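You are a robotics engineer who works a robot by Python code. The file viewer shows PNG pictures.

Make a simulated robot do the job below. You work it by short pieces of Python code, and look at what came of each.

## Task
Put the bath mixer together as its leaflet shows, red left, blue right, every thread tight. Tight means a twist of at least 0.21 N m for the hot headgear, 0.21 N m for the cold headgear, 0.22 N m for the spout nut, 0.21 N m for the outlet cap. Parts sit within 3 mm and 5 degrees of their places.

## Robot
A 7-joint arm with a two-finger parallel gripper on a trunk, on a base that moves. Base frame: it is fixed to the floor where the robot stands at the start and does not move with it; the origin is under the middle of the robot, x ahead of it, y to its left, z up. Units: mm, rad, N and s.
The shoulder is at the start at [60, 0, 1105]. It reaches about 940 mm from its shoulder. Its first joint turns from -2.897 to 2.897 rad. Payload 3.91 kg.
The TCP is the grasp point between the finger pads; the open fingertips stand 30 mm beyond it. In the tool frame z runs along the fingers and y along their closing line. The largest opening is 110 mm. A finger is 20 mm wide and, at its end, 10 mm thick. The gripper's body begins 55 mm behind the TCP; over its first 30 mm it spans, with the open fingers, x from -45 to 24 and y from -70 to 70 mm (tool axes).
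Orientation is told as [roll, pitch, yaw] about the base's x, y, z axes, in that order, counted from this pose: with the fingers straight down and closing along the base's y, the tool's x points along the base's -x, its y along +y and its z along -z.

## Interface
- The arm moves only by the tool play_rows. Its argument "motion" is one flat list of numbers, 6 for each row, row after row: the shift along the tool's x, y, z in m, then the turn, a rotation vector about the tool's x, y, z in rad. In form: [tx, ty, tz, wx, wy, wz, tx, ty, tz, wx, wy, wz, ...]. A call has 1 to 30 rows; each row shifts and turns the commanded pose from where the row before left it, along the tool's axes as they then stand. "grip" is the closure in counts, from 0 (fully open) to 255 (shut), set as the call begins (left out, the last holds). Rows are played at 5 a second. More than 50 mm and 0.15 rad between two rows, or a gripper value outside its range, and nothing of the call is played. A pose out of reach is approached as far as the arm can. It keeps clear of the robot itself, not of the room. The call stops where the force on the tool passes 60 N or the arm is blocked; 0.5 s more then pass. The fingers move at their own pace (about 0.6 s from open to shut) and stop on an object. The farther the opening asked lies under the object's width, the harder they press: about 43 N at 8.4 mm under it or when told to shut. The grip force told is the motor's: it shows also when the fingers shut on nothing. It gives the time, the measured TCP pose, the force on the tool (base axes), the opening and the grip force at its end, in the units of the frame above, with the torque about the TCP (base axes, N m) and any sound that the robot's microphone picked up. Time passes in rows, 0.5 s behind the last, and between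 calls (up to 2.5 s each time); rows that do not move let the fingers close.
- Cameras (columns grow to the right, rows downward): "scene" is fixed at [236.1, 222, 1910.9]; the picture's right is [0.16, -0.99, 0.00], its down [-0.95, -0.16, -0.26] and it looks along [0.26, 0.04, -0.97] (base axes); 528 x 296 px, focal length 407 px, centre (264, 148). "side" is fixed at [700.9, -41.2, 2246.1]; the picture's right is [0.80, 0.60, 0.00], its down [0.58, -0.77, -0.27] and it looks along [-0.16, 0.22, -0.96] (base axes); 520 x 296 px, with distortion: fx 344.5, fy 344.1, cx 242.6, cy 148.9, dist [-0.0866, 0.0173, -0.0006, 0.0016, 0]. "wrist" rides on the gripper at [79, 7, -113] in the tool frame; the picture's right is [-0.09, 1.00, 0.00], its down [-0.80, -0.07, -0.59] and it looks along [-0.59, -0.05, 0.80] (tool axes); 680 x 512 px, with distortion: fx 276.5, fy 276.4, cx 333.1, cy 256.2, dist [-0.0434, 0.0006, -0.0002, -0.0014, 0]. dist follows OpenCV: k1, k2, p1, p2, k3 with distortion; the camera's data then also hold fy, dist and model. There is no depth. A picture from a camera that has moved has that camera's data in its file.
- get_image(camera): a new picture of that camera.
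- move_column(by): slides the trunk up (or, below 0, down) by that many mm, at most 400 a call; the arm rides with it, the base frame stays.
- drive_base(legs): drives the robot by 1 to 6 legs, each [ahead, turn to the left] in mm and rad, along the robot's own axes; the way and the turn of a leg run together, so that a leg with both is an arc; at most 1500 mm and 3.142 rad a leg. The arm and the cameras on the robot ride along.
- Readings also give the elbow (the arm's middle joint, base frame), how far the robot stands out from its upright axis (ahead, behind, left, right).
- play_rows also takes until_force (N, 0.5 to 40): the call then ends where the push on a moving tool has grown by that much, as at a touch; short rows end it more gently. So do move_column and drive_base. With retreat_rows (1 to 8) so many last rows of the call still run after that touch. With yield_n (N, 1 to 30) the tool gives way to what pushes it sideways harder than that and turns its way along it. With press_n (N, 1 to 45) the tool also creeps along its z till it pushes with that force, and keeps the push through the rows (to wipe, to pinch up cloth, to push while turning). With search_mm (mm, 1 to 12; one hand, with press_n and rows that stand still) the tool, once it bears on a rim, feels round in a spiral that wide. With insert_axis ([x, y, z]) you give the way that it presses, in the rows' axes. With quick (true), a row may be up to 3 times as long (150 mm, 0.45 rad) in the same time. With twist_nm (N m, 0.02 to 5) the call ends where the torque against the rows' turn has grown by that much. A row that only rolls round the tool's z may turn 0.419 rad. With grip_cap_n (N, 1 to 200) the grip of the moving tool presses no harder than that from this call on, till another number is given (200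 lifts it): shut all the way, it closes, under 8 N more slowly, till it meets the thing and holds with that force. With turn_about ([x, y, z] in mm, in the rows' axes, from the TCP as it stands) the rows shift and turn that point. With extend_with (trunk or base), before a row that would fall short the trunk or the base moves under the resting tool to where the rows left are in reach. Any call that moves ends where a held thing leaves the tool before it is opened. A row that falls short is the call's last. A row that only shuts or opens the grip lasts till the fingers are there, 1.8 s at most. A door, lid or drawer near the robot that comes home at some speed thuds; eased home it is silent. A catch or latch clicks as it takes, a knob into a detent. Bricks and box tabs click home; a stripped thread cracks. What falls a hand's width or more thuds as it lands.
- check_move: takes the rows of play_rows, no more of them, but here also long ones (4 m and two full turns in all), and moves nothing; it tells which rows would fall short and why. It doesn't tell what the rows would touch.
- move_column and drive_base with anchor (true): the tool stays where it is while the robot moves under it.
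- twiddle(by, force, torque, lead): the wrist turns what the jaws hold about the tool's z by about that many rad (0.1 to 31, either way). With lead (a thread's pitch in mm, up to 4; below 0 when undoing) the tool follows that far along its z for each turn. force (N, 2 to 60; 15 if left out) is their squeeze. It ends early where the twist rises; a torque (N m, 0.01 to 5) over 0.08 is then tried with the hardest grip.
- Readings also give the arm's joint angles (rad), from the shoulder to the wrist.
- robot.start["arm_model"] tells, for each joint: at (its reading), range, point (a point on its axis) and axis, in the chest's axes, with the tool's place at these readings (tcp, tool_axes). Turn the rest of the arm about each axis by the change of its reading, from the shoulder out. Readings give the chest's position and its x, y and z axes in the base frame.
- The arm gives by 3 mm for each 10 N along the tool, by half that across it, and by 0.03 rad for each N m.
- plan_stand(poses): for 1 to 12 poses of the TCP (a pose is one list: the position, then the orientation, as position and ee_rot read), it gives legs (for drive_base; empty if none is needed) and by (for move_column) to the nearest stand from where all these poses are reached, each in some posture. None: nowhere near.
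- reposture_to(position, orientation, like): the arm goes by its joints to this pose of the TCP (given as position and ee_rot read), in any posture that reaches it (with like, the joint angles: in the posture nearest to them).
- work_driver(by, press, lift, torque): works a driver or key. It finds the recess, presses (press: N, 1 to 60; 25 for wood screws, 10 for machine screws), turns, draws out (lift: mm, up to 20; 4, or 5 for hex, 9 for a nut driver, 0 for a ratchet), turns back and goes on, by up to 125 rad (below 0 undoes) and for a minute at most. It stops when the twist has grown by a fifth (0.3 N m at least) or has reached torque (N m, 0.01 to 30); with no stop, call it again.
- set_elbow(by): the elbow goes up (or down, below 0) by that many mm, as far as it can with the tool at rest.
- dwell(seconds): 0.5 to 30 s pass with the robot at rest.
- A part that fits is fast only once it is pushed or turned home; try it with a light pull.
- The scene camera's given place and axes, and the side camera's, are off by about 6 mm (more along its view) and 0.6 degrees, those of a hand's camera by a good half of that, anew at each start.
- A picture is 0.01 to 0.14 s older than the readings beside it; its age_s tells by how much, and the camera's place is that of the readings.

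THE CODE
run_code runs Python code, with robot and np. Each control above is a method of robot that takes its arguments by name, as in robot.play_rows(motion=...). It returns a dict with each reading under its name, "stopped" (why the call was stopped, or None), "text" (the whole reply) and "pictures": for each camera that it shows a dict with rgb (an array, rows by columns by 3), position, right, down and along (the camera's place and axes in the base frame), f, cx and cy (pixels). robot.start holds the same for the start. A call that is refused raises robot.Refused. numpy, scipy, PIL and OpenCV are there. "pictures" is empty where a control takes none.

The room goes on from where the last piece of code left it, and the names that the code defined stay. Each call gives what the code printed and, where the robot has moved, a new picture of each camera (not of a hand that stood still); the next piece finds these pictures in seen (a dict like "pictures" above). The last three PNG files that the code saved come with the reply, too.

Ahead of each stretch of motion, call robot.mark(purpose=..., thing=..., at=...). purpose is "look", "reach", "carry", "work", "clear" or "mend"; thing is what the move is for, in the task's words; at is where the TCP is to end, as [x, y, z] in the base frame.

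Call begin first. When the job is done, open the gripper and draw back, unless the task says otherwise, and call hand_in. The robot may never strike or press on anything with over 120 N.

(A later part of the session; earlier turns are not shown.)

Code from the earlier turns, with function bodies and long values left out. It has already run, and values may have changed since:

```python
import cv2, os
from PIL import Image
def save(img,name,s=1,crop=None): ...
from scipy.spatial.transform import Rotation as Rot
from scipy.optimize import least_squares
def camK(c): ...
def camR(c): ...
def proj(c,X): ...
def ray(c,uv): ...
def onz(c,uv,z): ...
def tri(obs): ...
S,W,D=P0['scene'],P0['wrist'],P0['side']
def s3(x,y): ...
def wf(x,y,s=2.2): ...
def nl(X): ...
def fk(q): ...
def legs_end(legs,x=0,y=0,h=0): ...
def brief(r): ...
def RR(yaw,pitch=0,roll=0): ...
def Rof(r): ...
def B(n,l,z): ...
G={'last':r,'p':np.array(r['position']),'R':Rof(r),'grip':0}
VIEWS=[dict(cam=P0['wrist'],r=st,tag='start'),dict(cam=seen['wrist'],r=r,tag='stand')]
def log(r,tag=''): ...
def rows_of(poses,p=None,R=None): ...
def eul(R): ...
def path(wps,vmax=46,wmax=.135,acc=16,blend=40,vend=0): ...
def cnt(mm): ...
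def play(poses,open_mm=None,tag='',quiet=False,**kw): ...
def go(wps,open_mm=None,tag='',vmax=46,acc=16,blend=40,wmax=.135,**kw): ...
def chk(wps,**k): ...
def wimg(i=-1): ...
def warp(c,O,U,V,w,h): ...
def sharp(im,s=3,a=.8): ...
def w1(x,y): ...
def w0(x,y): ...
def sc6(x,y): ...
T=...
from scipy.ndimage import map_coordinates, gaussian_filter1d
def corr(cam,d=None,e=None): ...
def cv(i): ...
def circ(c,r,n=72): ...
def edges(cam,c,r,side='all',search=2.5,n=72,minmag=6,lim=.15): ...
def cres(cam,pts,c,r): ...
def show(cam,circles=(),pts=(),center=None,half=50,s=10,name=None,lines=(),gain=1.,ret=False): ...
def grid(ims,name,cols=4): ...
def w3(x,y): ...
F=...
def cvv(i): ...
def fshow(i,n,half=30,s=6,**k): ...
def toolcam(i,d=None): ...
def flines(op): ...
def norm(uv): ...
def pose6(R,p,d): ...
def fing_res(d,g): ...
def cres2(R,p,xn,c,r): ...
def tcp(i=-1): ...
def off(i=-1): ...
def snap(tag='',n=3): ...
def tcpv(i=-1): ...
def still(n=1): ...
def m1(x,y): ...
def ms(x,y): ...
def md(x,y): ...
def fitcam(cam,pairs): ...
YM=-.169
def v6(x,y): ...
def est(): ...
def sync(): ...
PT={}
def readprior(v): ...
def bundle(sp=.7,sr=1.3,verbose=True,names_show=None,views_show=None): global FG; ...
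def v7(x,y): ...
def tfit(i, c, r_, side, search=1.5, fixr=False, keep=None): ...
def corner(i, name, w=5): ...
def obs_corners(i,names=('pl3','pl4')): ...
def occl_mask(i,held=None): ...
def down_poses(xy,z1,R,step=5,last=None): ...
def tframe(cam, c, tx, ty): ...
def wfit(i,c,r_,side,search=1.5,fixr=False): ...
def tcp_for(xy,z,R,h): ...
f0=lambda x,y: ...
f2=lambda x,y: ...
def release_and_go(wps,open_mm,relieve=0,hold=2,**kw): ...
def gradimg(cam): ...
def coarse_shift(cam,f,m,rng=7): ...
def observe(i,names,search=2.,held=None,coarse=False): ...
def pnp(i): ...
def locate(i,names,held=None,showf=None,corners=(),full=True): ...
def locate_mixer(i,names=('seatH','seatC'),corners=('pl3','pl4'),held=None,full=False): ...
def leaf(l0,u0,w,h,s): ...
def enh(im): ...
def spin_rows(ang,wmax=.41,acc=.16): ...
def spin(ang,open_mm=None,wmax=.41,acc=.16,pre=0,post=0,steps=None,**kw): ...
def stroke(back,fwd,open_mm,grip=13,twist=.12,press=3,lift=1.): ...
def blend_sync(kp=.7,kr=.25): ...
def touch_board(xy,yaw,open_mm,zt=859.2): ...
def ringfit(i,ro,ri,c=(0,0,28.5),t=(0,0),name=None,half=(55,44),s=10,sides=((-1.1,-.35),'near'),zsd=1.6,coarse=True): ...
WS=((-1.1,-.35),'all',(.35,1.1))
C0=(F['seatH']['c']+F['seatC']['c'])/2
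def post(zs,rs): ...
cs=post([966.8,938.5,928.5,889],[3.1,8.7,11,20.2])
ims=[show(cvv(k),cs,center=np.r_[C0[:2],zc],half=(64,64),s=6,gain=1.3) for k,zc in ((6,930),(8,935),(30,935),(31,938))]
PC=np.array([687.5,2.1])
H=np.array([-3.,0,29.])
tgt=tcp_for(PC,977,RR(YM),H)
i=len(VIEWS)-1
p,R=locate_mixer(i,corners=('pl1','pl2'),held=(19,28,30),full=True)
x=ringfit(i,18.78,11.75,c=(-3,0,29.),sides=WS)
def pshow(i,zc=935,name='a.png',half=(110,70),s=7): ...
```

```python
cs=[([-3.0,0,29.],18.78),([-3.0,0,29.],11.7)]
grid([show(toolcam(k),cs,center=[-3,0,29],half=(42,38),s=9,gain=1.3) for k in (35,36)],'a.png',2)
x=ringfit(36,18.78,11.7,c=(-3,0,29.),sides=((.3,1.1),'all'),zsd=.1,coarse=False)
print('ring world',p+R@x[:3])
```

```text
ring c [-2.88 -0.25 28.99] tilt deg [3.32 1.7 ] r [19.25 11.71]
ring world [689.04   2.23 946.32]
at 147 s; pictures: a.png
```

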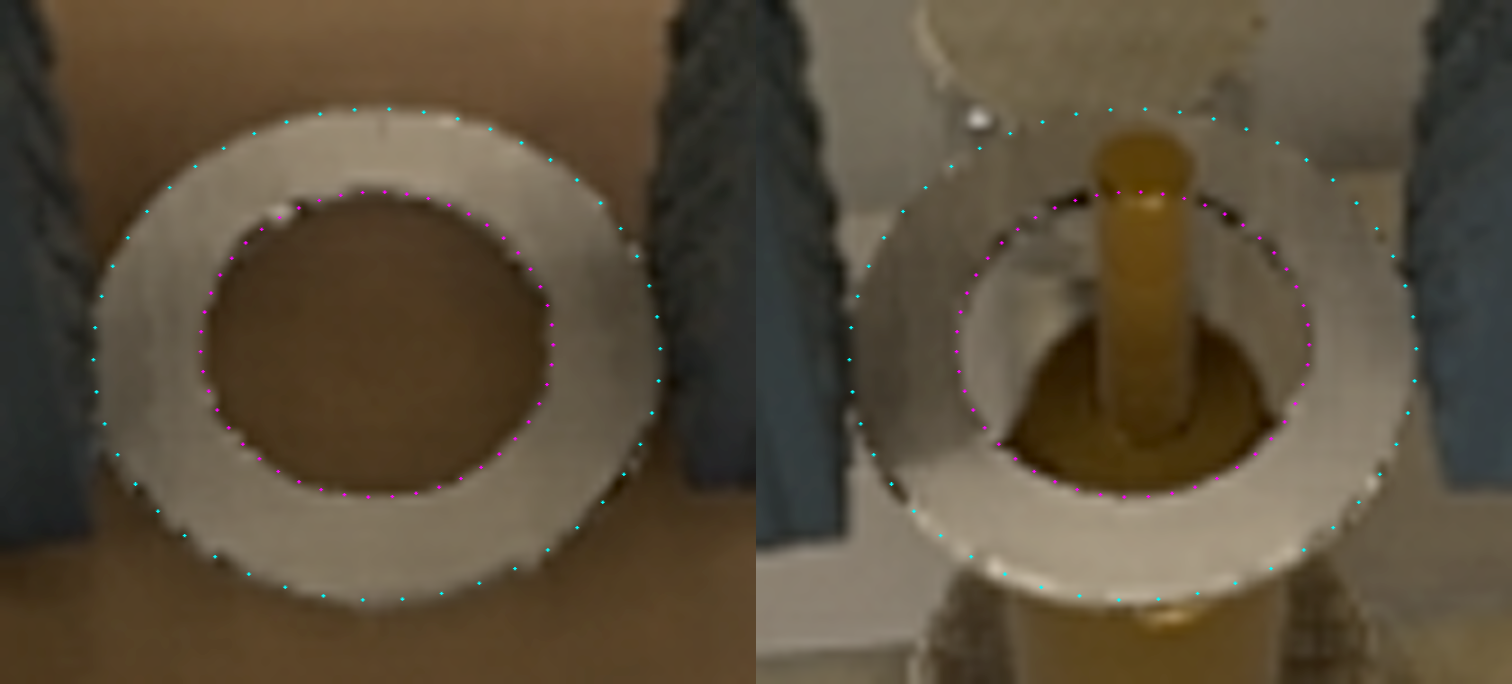

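```python
PC=((F['seatH']['c']+F['seatC']['c'])/2)[:2]
blend_sync(.75,.5); Rv=RR(YM)
r=go([(tcp_for(PC,962,Rv,H),YM)],acc=6)
c=snap('wB shoulder'); i=len(VIEWS)-1
p,R=locate_mixer(i,corners=('pl1','pl2'),held=(19,28,30))
print('ring world',p+R@H,'post',PC); pshow(i,half=(60,50),s=10);
```

```text
{'stopped': None, 'time': 148.1, 'position': [683.3, 2.5, 963.3], 'ee_rot': [0.002, 0.003, -0.165], 'ft_force': [-0.9, -0.1, -0.1], 'torque': [-0.03, -0.03, -0.03], 'opening': 36.6, 'finger_force': 5.0}
  | joint angles: [0.461, 0.637, -0.178, 1.726, 0.15, 0.792, -0.211] | joints allow a turn about the tool's z of: [3.84, -3.665]
  meas-cmd [-1.16 -0.1   1.3 ] [2.5 2.6 4. ]
view 37 wB shoulder tcp [682.07   1.74 962.98] eul [-0.0007, 0.0004, -0.1654] off [-2.39 -0.86  0.98]
vis tcp [683.68   2.4  963.21] [0.0004, 0.0001, -0.1644] EV [ 0.84  1.24  0.64  0.14 -1.48  0.1 ] mad 0.19 {'seatH': [-1.0, -2.0], 'seatC': [-1.0, -2.0]}
ring world [686.64   1.92 934.21] post [687.42   2.09]
at 148 s; pictures: scene, wrist, side, a.png
```

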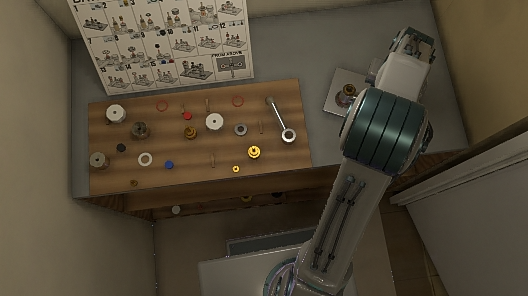

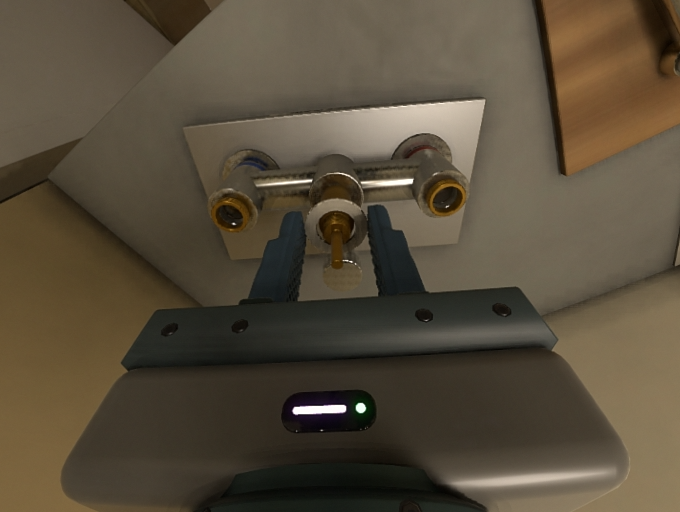

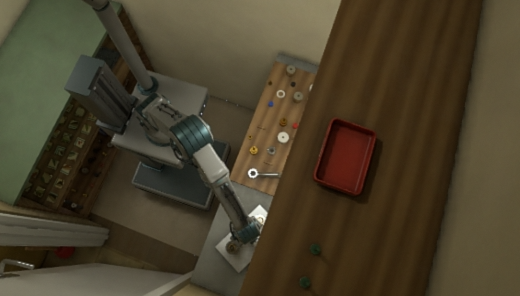

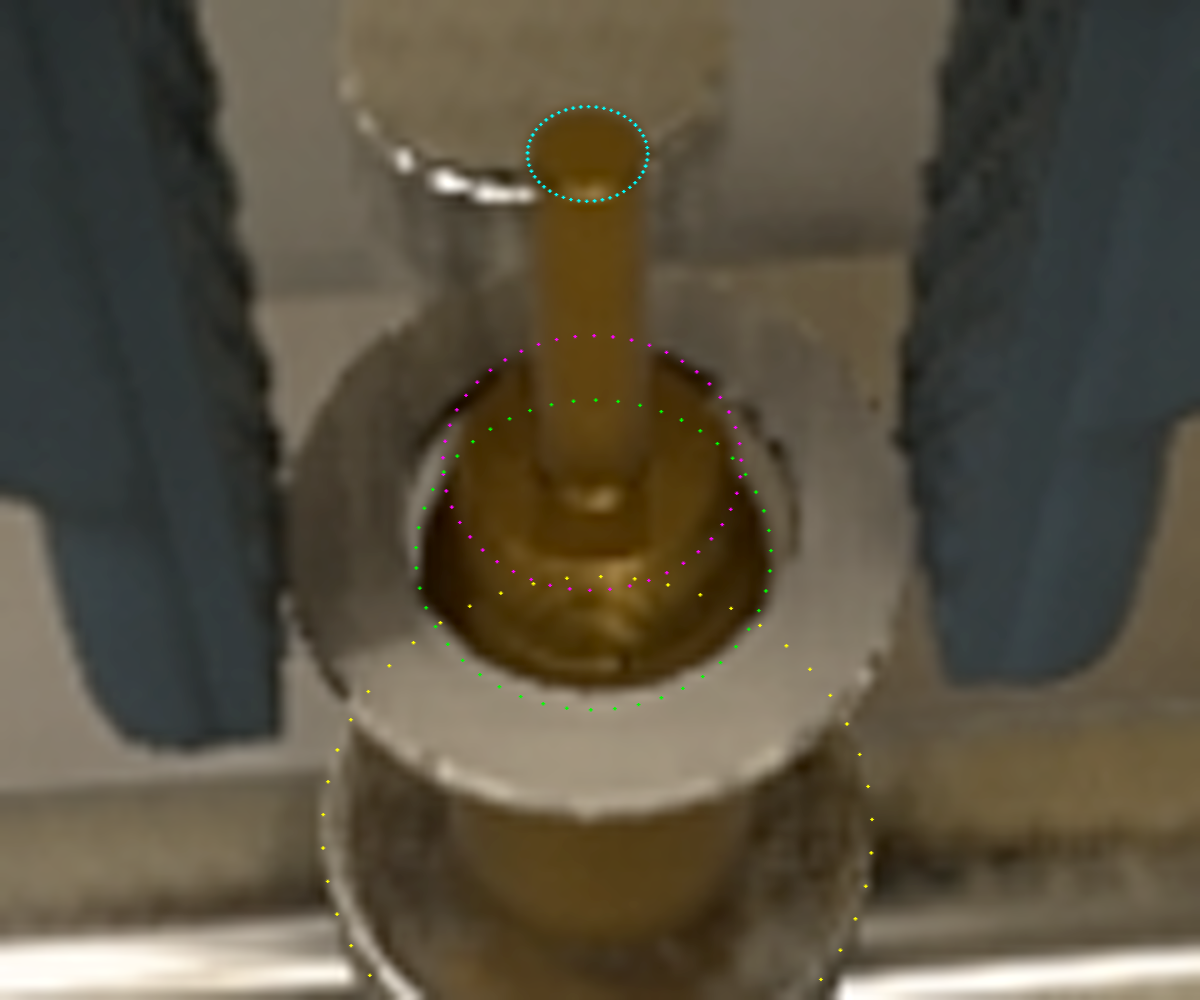

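```python
blend_sync(.55,.3); t0=tcp_for(PC,961,Rv,H)
r=play([(np.r_[t0[:2],z],Rv) for z in (961,959,957,953,948,943,938,933,928,924,921.2)],until_force=3)
c=snap('wB down'); i=len(VIEWS)-1
p,R=locate_mixer(i,corners=('pl1','pl2'),held=(19,28,30))
print('ring world',p+R@H,'post',PC)
cs=[([-3.0,0,29.],18.78),([-3.0,0,29.],11.7)]
show(toolcam(i),cs,center=[-3,0,15],half=(70,62),s=8,gain=1.3,name='a.png');
```

```text
{'stopped': None, 'time': 150.7, 'position': [684.3, 1.8, 922.8], 'ee_rot': [0.002, 0.002, -0.176], 'ft_force': [0.7, 0.3, 0.7], 'torque': [0.0, 0.03, -0.01], 'opening': 36.6, 'finger_force': 5.5}
  | joint angles: [0.471, 0.71, -0.164, 1.737, 0.166, 0.71, -0.216] | joints allow a turn about the tool's z of: [3.84, -3.665]
  meas-cmd [-0.16 -0.8   1.6 ] [ 2.3  1.6 -7. ]
view 38 wB down tcp [683.2    2.16 922.9 ] eul [0.0002, 0.0013, -0.1744] off [-1.27 -0.44  1.7 ]
vis tcp [684.34   1.95 922.06] [0.0003, 0.001, -0.1734] EV [-0.02  0.39  1.36  0.31 -0.77  0.71] mad 0.23 {'seatH': [0.5, -0.5], 'seatC': [-1.0, -1.0]}
ring world [687.27   1.44 893.06] post [687.42   2.09]
at 151 s; pictures: scene, wrist, side, a.png
```

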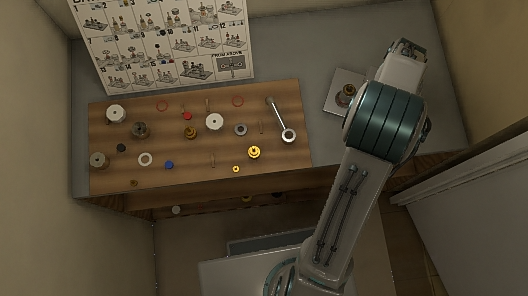

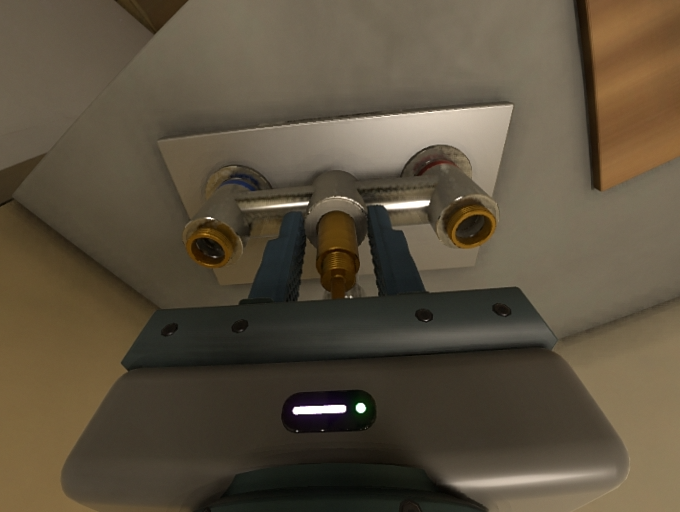

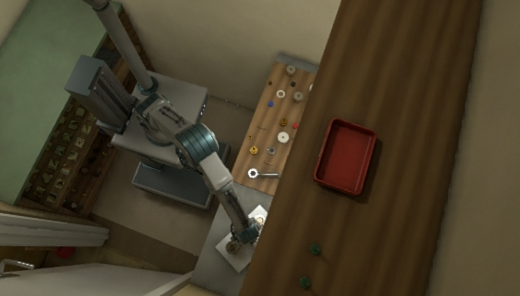

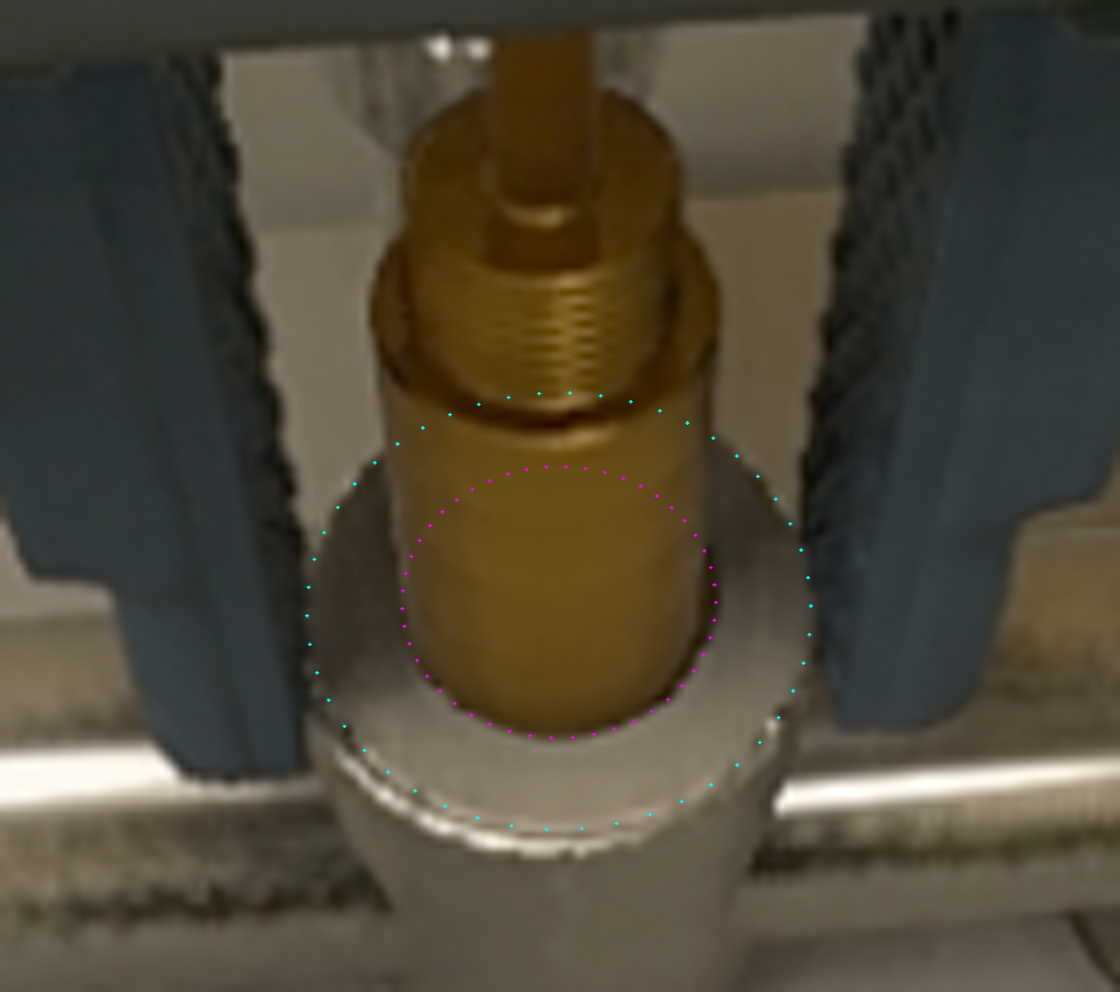

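```python
blend_sync(.5,.3)
robot.mark(purpose='clear',thing='first white washer',at=[686,2,1010])
r=release_and_go([(np.array([685.5,2.3,1010]),YM)],54,hold=2)
c=snap('wB done'); i=len(VIEWS)-1
p,R=locate_mixer(i,corners=('pl1','pl2'))
a=wfit(i,np.r_[PC,891.5],18.78,(.2,1.1),fixr=True); print(a[:2])
show(cvv(i),[a[:2]],[a[2]],center=np.r_[PC,900],half=(45,40),s=10,gain=1.2,name='b.png')
sp=np.array([610,250,845.])
grid([show(cvv(k),center=sp,half=(75,62),s=5,gain=1.3) for k in (0,1,6,33)],'a.png',2)
```

```text
{'stopped': None, 'time': 152.7, 'position': [685.2, 1.3, 1009.0], 'ee_rot': [0.002, 0.002, -0.176], 'ft_force': [-0.5, -0.3, -0.8], 'torque': [0.02, -0.03, 0.0], 'opening': 53.5, 'finger_force': 0.0}
  | joint angles: [0.454, 0.571, -0.192, 1.689, 0.133, 0.895, -0.192] | joints allow a turn about the tool's z of: [3.84, -3.665]
  meas-cmd [-0.3 -1.  -1. ] [ 2.3  1.6 -7. ]
view 39 wB done tcp [ 685.36    0.63 1009.17] eul [0.0009, 0.0028, -0.1737] off [-0.14 -1.67 -0.83]
vis tcp [ 685.21    0.62 1009.34] [0.0007, 0.0023, -0.174] EV [ 0.   -0.09 -0.21  0.52  0.33 -0.15] mad 0.19 {'seatH': [0.5, 0.0], 'seatC': [0.5, -1.0]}
(array([686.63,   2.67, 891.5 ]), np.float64(18.78024918641562))
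at 153 s; pictures: scene, wrist, side, b.png, a.png
```

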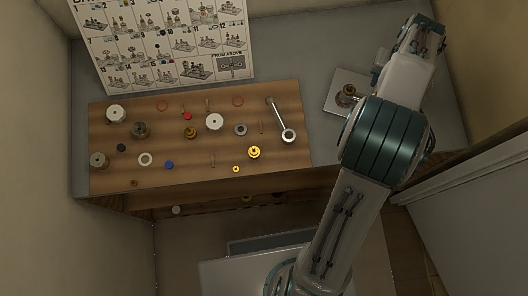

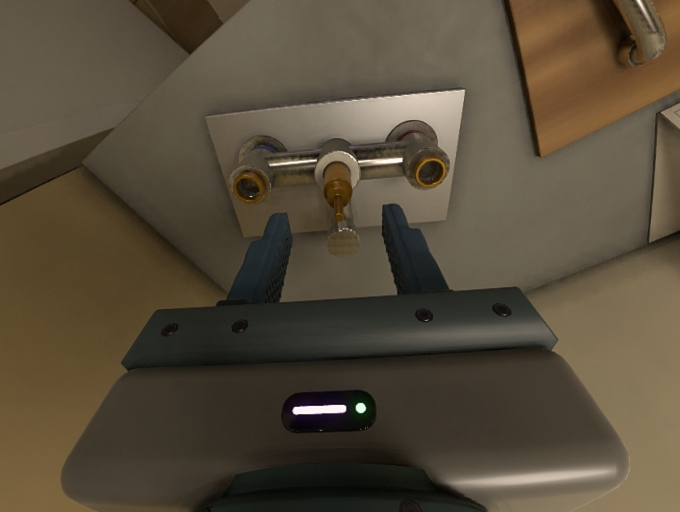

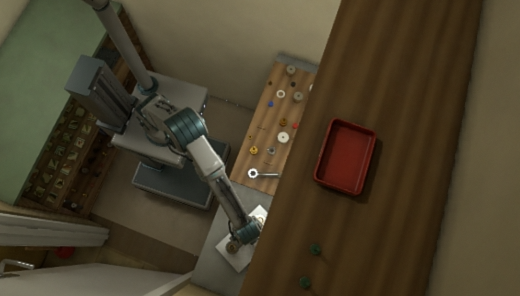

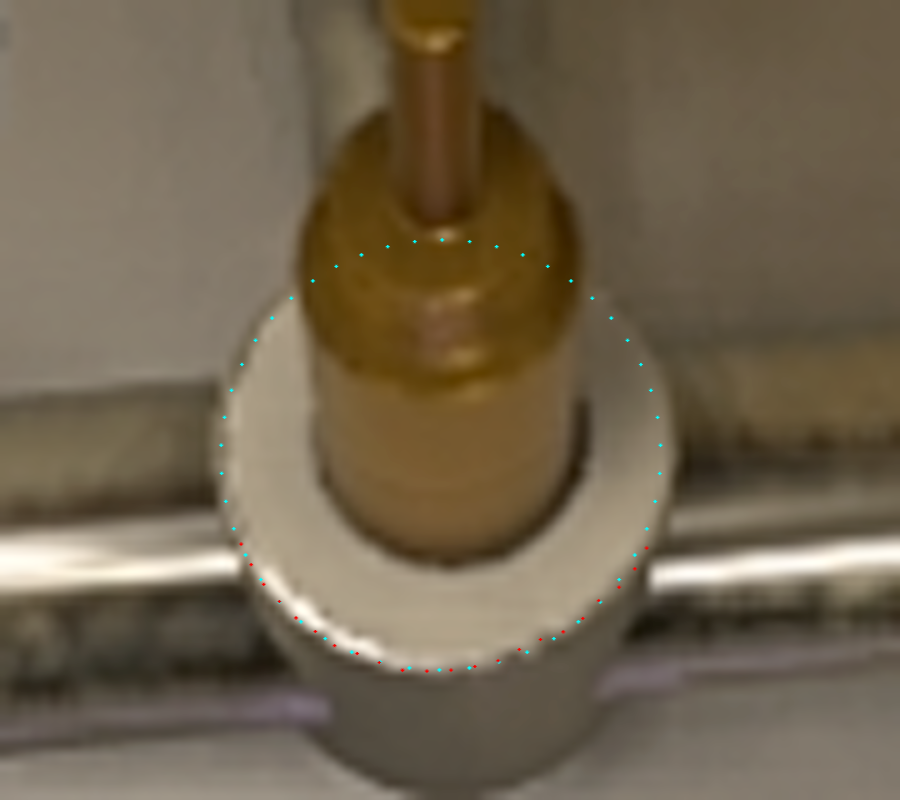

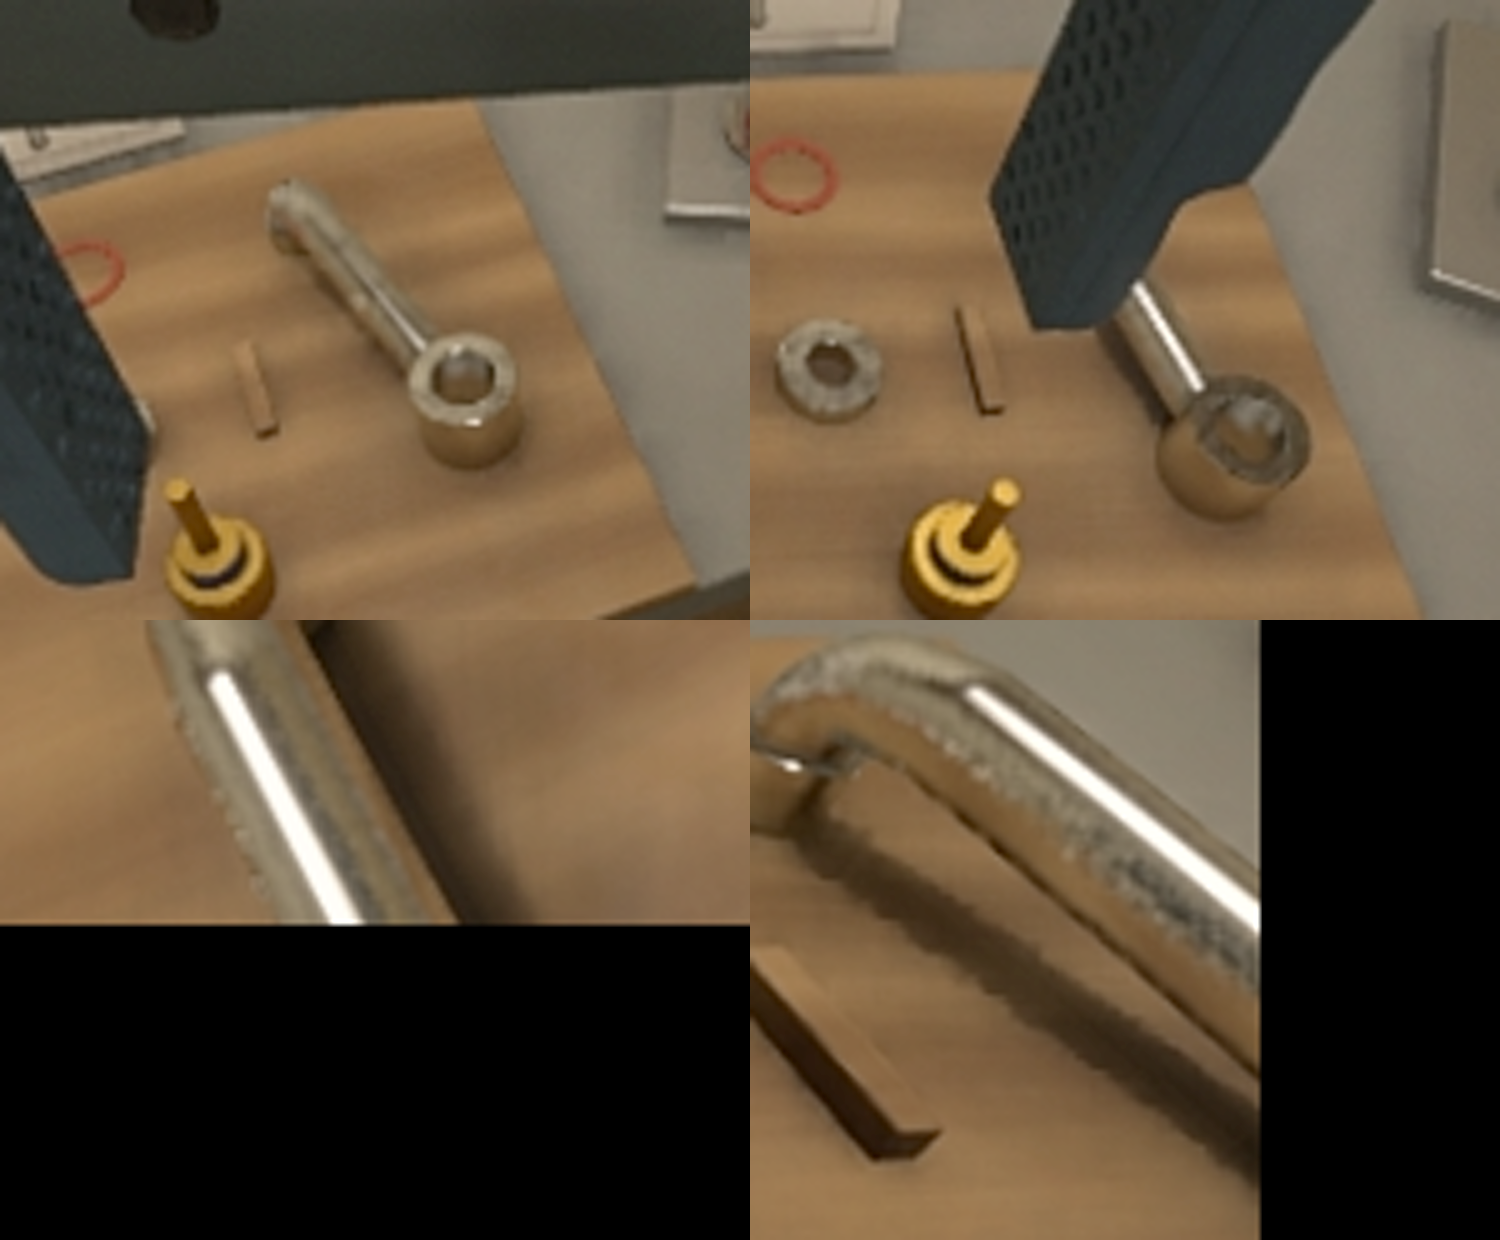

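```python
def pk(k,x_,y_,center=sp,half=(75,62),s=5):
    show(cvv(k),center=center,half=half,s=s); return (cvv(k),G['back'](x_,y_))
Sc=fitcam(S,[(F[k]['c'],sc6(*T[k][2])) for k in F if k in T]+[(F['seatH']['c'],ms(396,338)),(F['seatC']['c'],ms(952,513)),(PT['pl1'],ms(130,552)),(PT['pl2'],ms(993,820))])
hub,e=tri([pk(0,463,378),pk(1,1254-750,430),(Sc,sc6(1223,361))]); print('hub',hub,e)
F['hub']=dict(c=hub,r=[19.,11.6],sides=['all','all'])
for it in range(2):
    for k in (0,1): observe(k,['hub'],1.3)
    bundle(verbose=it==1,names_show=['hub'],views_show=[0,1])
hub=F['hub']['c']
nz,e=tri([(cvv(6),np.array([521,74.])),(cvv(39),np.array([630,52.])),(Sc,sc6(1105,150))]); print('nozzle',nz,e)
print('dir',np.arctan2(*(nz-hub)[1::-1]),np.linalg.norm((nz-hub)[:2]))
grid([show(cvv(k),[(np.r_[nz[:2],829.2],11),(np.r_[nz[:2],839],11)],center=nz,half=(36,36),s=7,gain=1.3) for k in (6,39,36)]+[show(cvv(k),[(hub,F['hub']['r'][0]),(hub,F['hub']['r'][1]),(np.r_[hub[:2],829.2],F['hub']['r'][0])],center=hub-[0,0,15],half=(21,21),s=12,gain=1.3) for k in (0,1)],'a.png',3)
```

```text
[ 0.26 -0.02  8.82  0.04  4.94 -4.61] 0.47254075592402006
hub [561.75 214.81 864.14] [array([ 0.1, -0.1]), array([0. , 0.3]), array([0.1, 0.1])]
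cal [-1.07 -1.47 -1.71 -0.2   3.36  0.16] +- [0.17 0.26 0.34 0.79 0.69 0.72] finger [ 9.22  0.94 30.01] rms 1.07
 view 0 [-0.44 -0.82  0.25  2.01  0.07 -0.67] mad px 0.124
 view 1 [-0.38  0.07 -0.35 -0.12  0.21 -1.23] mad px 0.137
  hub [562.82 215.02 862.5 ] [18.82 11.52] +- [0.55 0.39 0.8 ]
nozzle [664.49 284.27 830.31] [array([0.5, 0.2]), array([0.2, 1.7]), array([0.1, 0.6])]
dir 0.5979532700974953 123.00825086091892
at 153 s; pictures: a.png
```

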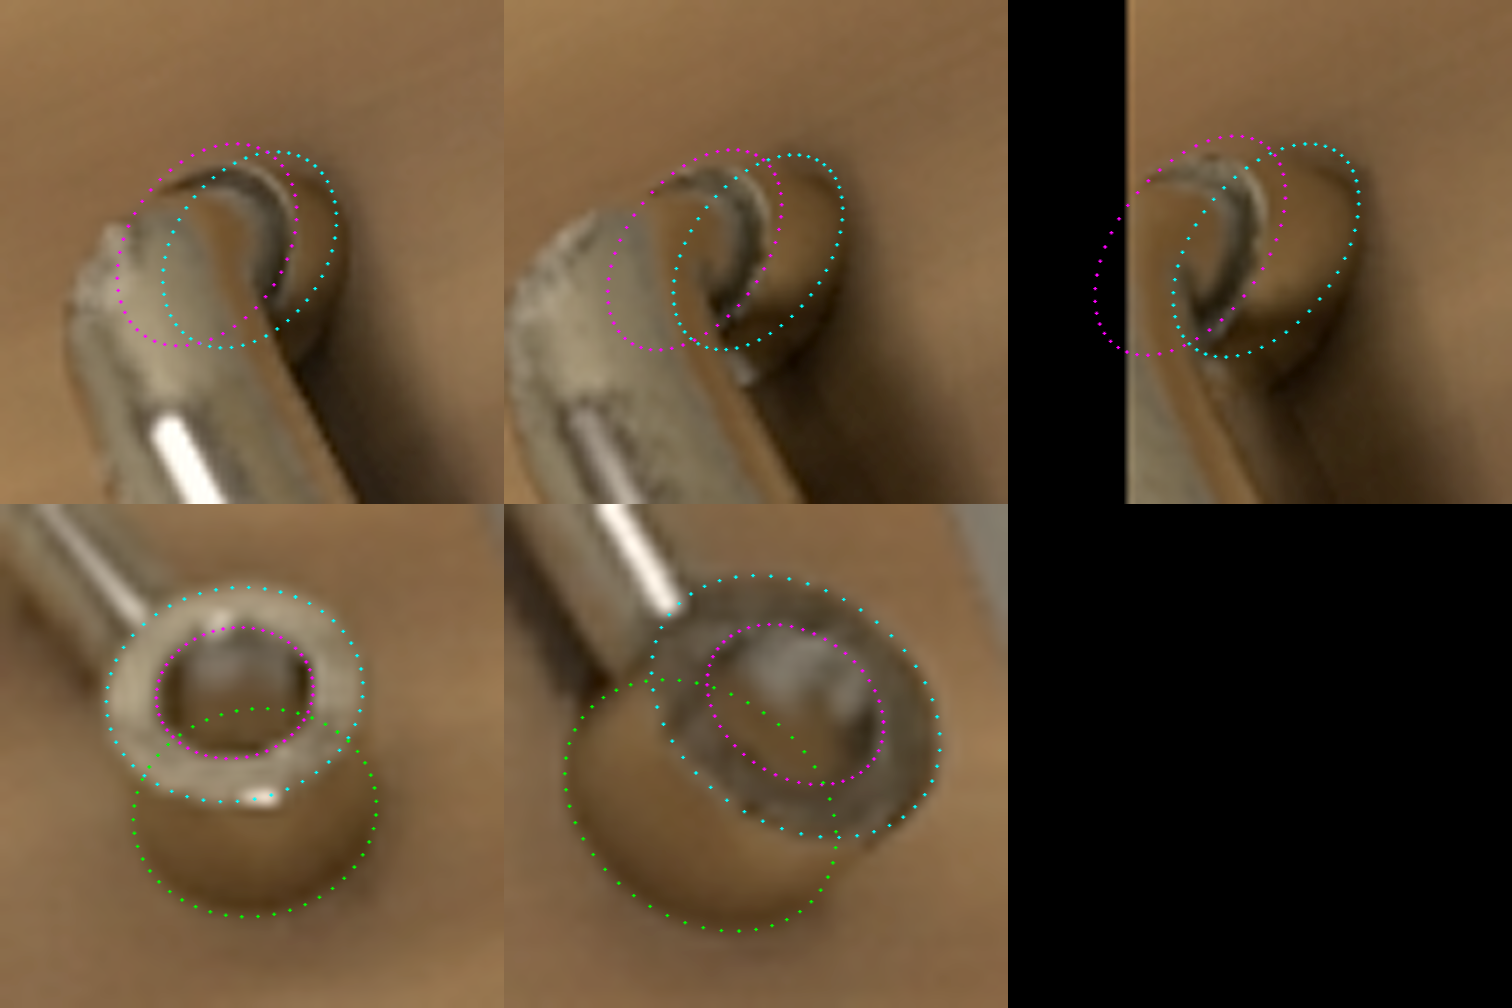

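```python
blend_sync(.6,.3); YS=.598-np.pi
robot.mark(purpose='reach',thing='spout',at=[hub[0],hub[1],869])
wp=[(np.array([650,75,1008.]),None),(np.r_[hub[:2],960],YS+.15),(np.r_[hub[:2],915],YS)]
chk(wp)
r=go(wp,blend=40,wmax=.145)
c=snap('spout hover'); i=len(VIEWS)-1
p,R=locate(i,['hub'])
save(wimg(),'a.png',3,(130,200,560,512))
fshow(i,'hub',44,10,gain=1.2,name='b.png');
```

```text
every row is in reach
{'stopped': None, 'time': 157.2, 'position': [562.1, 215.8, 915.4], 'ee_rot': [0.002, 0.006, -2.544], 'ft_force': [-0.3, 0.4, -0.3], 'torque': [0.01, -0.04, -0.03], 'opening': 53.5, 'finger_force': 0.1}
  | joint angles: [-0.374, 0.579, -0.6, 2.211, 0.663, 0.527, 2.138] | joints allow a turn about the tool's z of: [1.222, -6.283]
  meas-cmd [-0.72  0.78  0.4 ] [ 1.7 -6.1 -0.4]
view 40 spout hover tcp [560.73 215.83 915.13] eul [0.0015, 0.0046, -2.5431] off [-2.09  0.81  0.13]
vis tcp [561.46 215.59 915.05] [0.0019, 0.0051, -2.5433] EV [ 0.55 -0.39 -0.24 -0.53 -0.12 -0.31] mad 0.22 {'hub': [-1.5, 1.0]}
  hub [562.26 215.34 863.21] [18.85 11.52] +- [0.34 0.29 0.61] in tool [ 0.26  0.56 51.85]
at 157 s; pictures: scene, wrist, side, a.png, b.png
```

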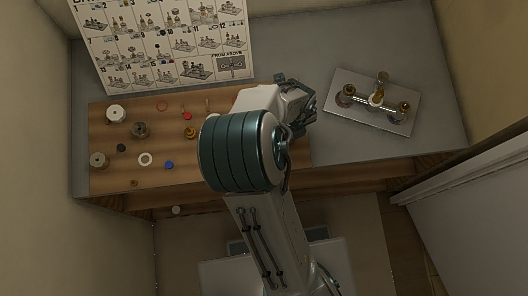

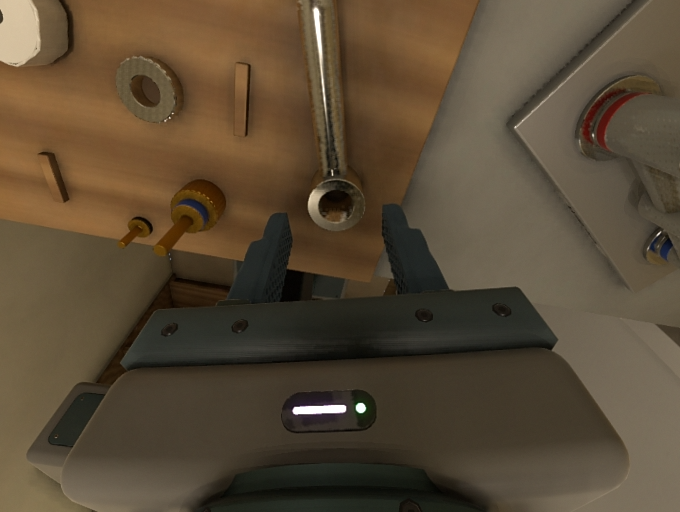

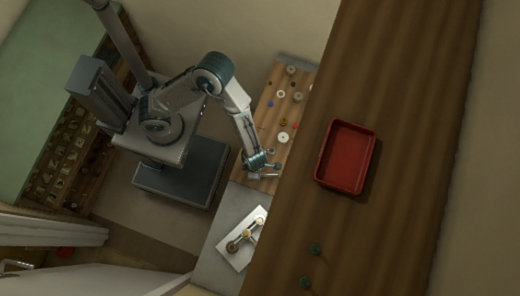

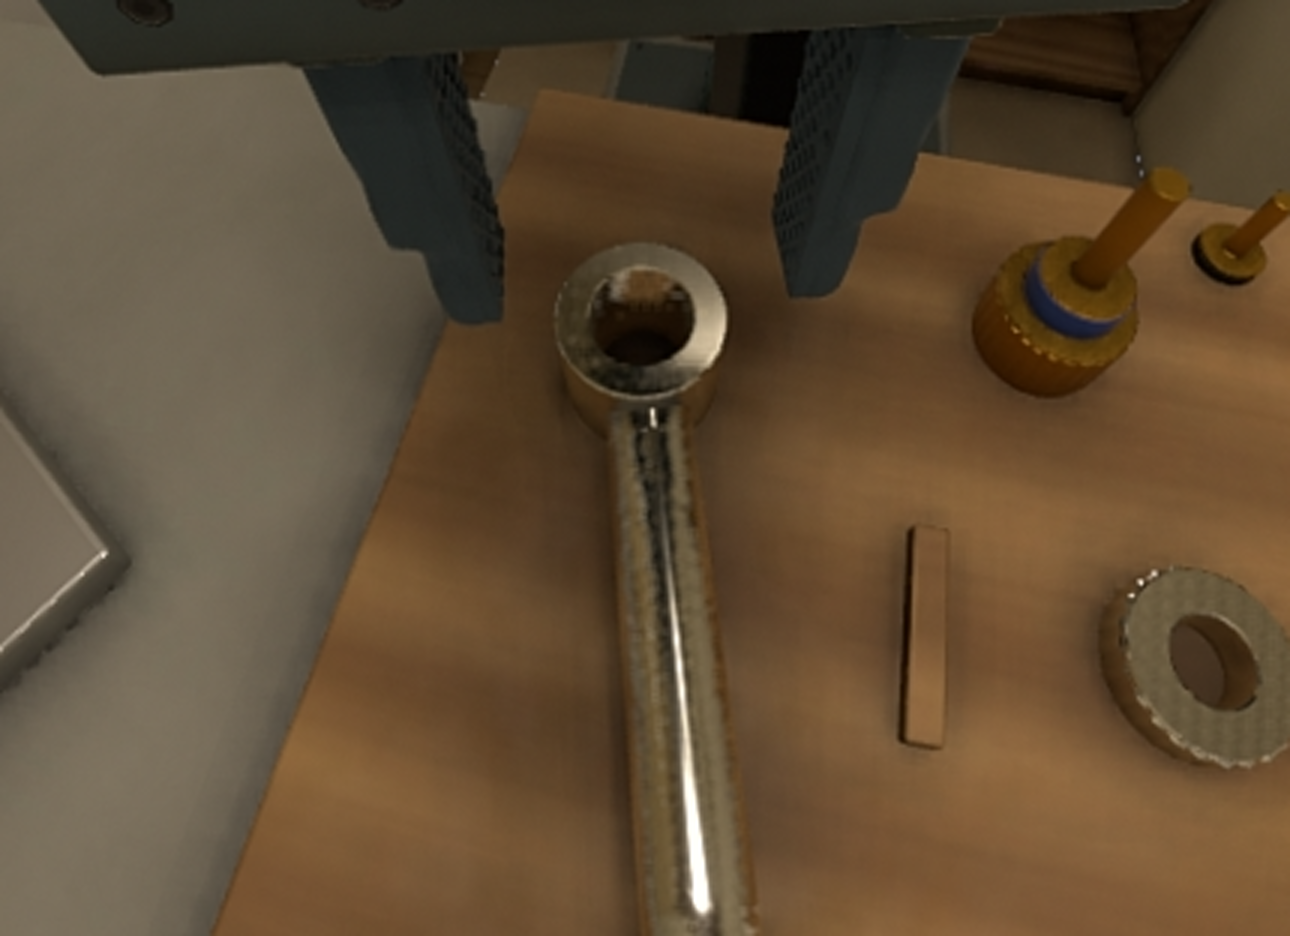

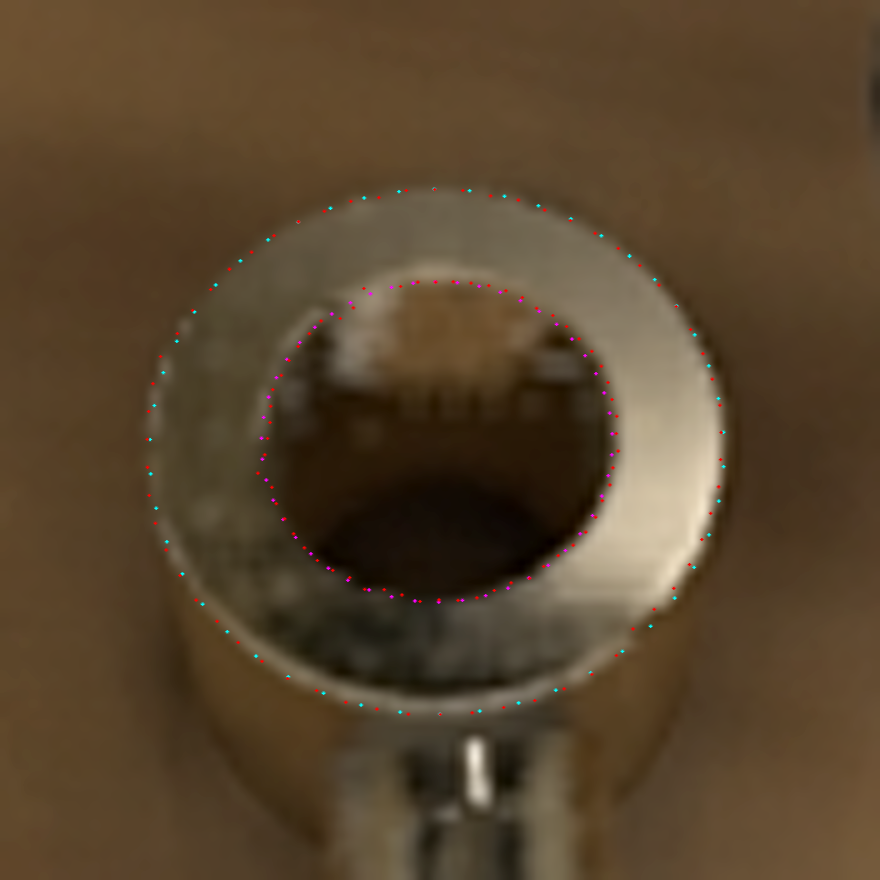

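```python
blend_sync(.6,.4); hub=F['hub']['c']
r=go([(np.r_[hub[:2],866.],YS)],open_mm=48,acc=12)
r=play(still(1),open_mm=0,grip_cap_n=40)
c=snap('spout shut'); i=len(VIEWS)-1
zt=tcp(i)[0][2]-hub[2]
HS=((-1.1,-.3),'all',(.3,1.1))
x=ringfit(i,18.85,11.52,c=(0,0,zt),sides=HS,zsd=.7,name='b.png',half=(60,60),s=8)
def arm_dir(i,zt,name=None):
    # centre line of the spout's arm in the tool frame, from its two silhouette edges
    cam=toolcam(i); zc=zt+12; xs=np.arange(28,96,2.); s=np.arange(-14,14.01,.1); ys=[]
    im=cam['rgb'].astype(float)
    for x_ in xs:
        uv=proj(cam,np.c_[0*s+x_,s,0*s+zc]); pr=np.stack([map_coordinates(im[...,k],[uv[:,1],uv[:,0]],order=1,mode='nearest') for k in range(3)],-1)
        ys.append(pr)
    A=np.array(ys)
    if name: Image.fromarray(cv2.resize(A.astype(np.uint8),None,fx=3,fy=20,interpolation=cv2.INTER_LINEAR)).save(name)
    return A
A=arm_dir(i,zt,'a.png')
```

```text
{'stopped': None, 'time': 158.6, 'position': [563.2, 214.6, 867.1], 'ee_rot': [0.002, 0.001, -2.542], 'ft_force': [-0.3, -0.1, -0.1], 'torque': [0.02, 0.01, 0.0], 'opening': 46.5, 'finger_force': 0.2}
  | joint angles: [-0.269, 0.681, -0.475, 2.203, 0.777, 0.424, 2.033] | joints allow a turn about the tool's z of: [1.396, -6.283]
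  meas-cmd [ 0.94 -0.74  1.1 ] [-1.1 -2.   1.6]
{'stopped': None, 'time': 159.3, 'position': [563.2, 214.9, 866.9], 'ee_rot': [0.0, 0.001, -2.542], 'ft_force': [0.0, 0.2, 0.5], 'torque': [0.03, -0.04, -0.03], 'opening': 37.4, 'finger_force': 43.3}
  | mean force: [0.22, -0.01, 0.35] | joint angles: [-0.269, 0.682, -0.475, 2.203, 0.777, 0.424, 2.033] | joints allow a turn about the tool's z of: [1.396, -6.283]
  meas-cmd [ 0.94 -0.44  0.9 ] [ 0.6 -0.8  1.6]
view 41 spout shut tcp [561.39 215.5  867.14] eul [-0.0009, 0.0021, -2.5417] off [-0.87  0.16  1.14]
ring c [0.64 0.24 2.81] tilt deg [-0.48  0.56] r [18.86 11.52]
at 159 s; pictures: scene, wrist, side, b.png, a.png
```

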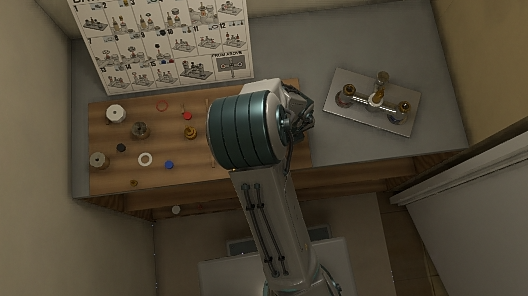

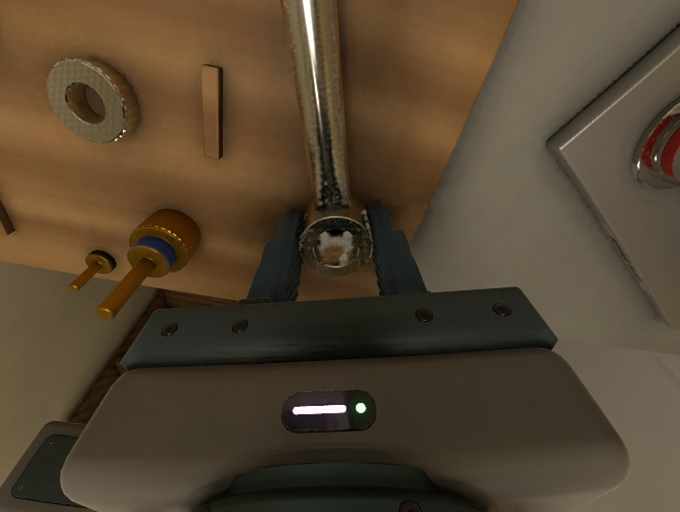

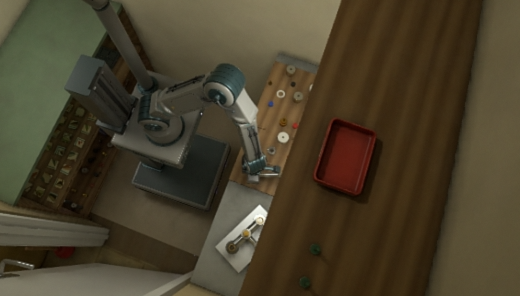

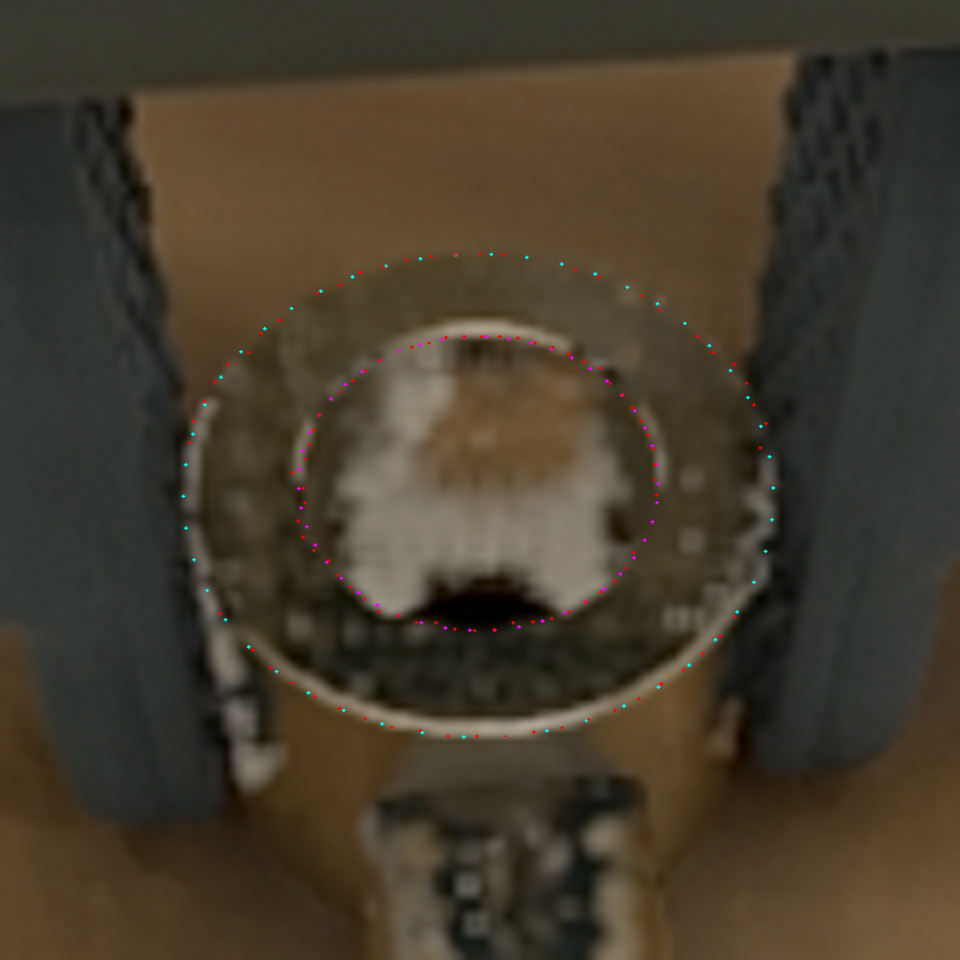

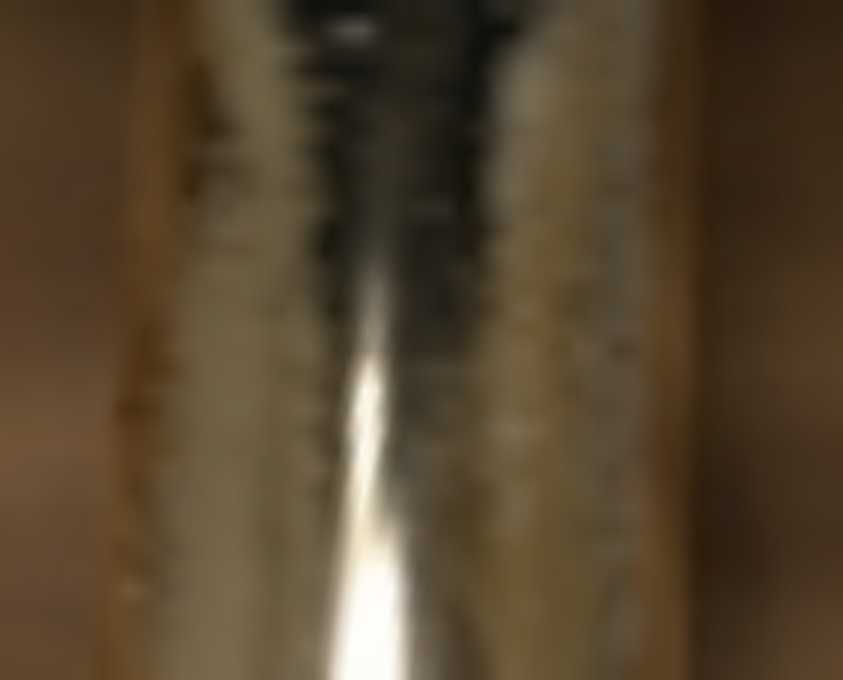

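```python
blend_sync(.5,.3); H=np.array([.45,.2,37.3])
mm=F['seatH']['c']-F['seatC']['c']; YM=float(np.arctan2(-mm[0],mm[1])); pl=PT['pl1']-PT['pl2']; print('mixer yaw',YM,np.arctan2(-pl[0],pl[1]))
YP=YM-.008
robot.mark(purpose='carry',thing='spout onto the centre post',at=[687.8,1.8,929])
tgt=tcp_for(PC,982,RR(YP),H)
wp=[(G['p']+[0,0,85],YS+.1),(np.array([620,130,1022.]),None),(np.r_[tgt[:2],1024],YP-.03),(tgt,YP)]
chk(wp,blend=24,wmax=.145)
r=go(wp,blend=24,wmax=.145)
c=snap('spout over'); i=len(VIEWS)-1
p,R=locate_mixer(i,corners=('pl1','pl2'),held=(19,3,38))
x=ringfit(i,18.85,11.52,c=(.5,.2,3.3),sides=HS,zsd=.2,name='b.png',half=(60,60),s=8,coarse=False)
print('hub bottom',p+R@H,'post',PC)
A=arm_dir(i,3.9,'a.png')
```

```text
mixer yaw -0.16650340912899037 -0.16862059514994474
every row is in reach
{'stopped': None, 'time': 163.9, 'position': [687.8, 4.4, 980.1], 'ee_rot': [0.004, 0.0, -0.179], 'ft_force': [0.5, -0.1, -1.5], 'torque': [-0.04, -0.08, -0.01], 'opening': 37.4, 'finger_force': 43.2}
  | joint angles: [0.433, 0.621, -0.213, 1.703, 0.171, 0.833, -0.211] | joints allow a turn about the tool's z of: [3.84, -3.665]
  meas-cmd [-0.03  2.58 -1.9 ] [ 3.9 -0.7 -4.5]
view 42 spout over tcp [689.38   3.72 979.95] eul [0.0024, -0.0034, -0.1783] off [ 1.55  1.9  -2.05]
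vis tcp [688.45   3.64 980.26] [0.0022, -0.0023, -0.1777] EV [-0.34 -0.37 -0.77 -1.02 -0.16  0.64] mad 0.18 {'seatH': [0.5, 0.0], 'seatC': [1.0, -0.5]}
ring c [0.09 0.55 3.34] tilt deg [2.01 0.65] r [18.81 11.68]
hub bottom [688.14   3.99 942.96] post [687.42   2.09]
at 164 s; pictures: scene, wrist, side, b.png, a.png
```

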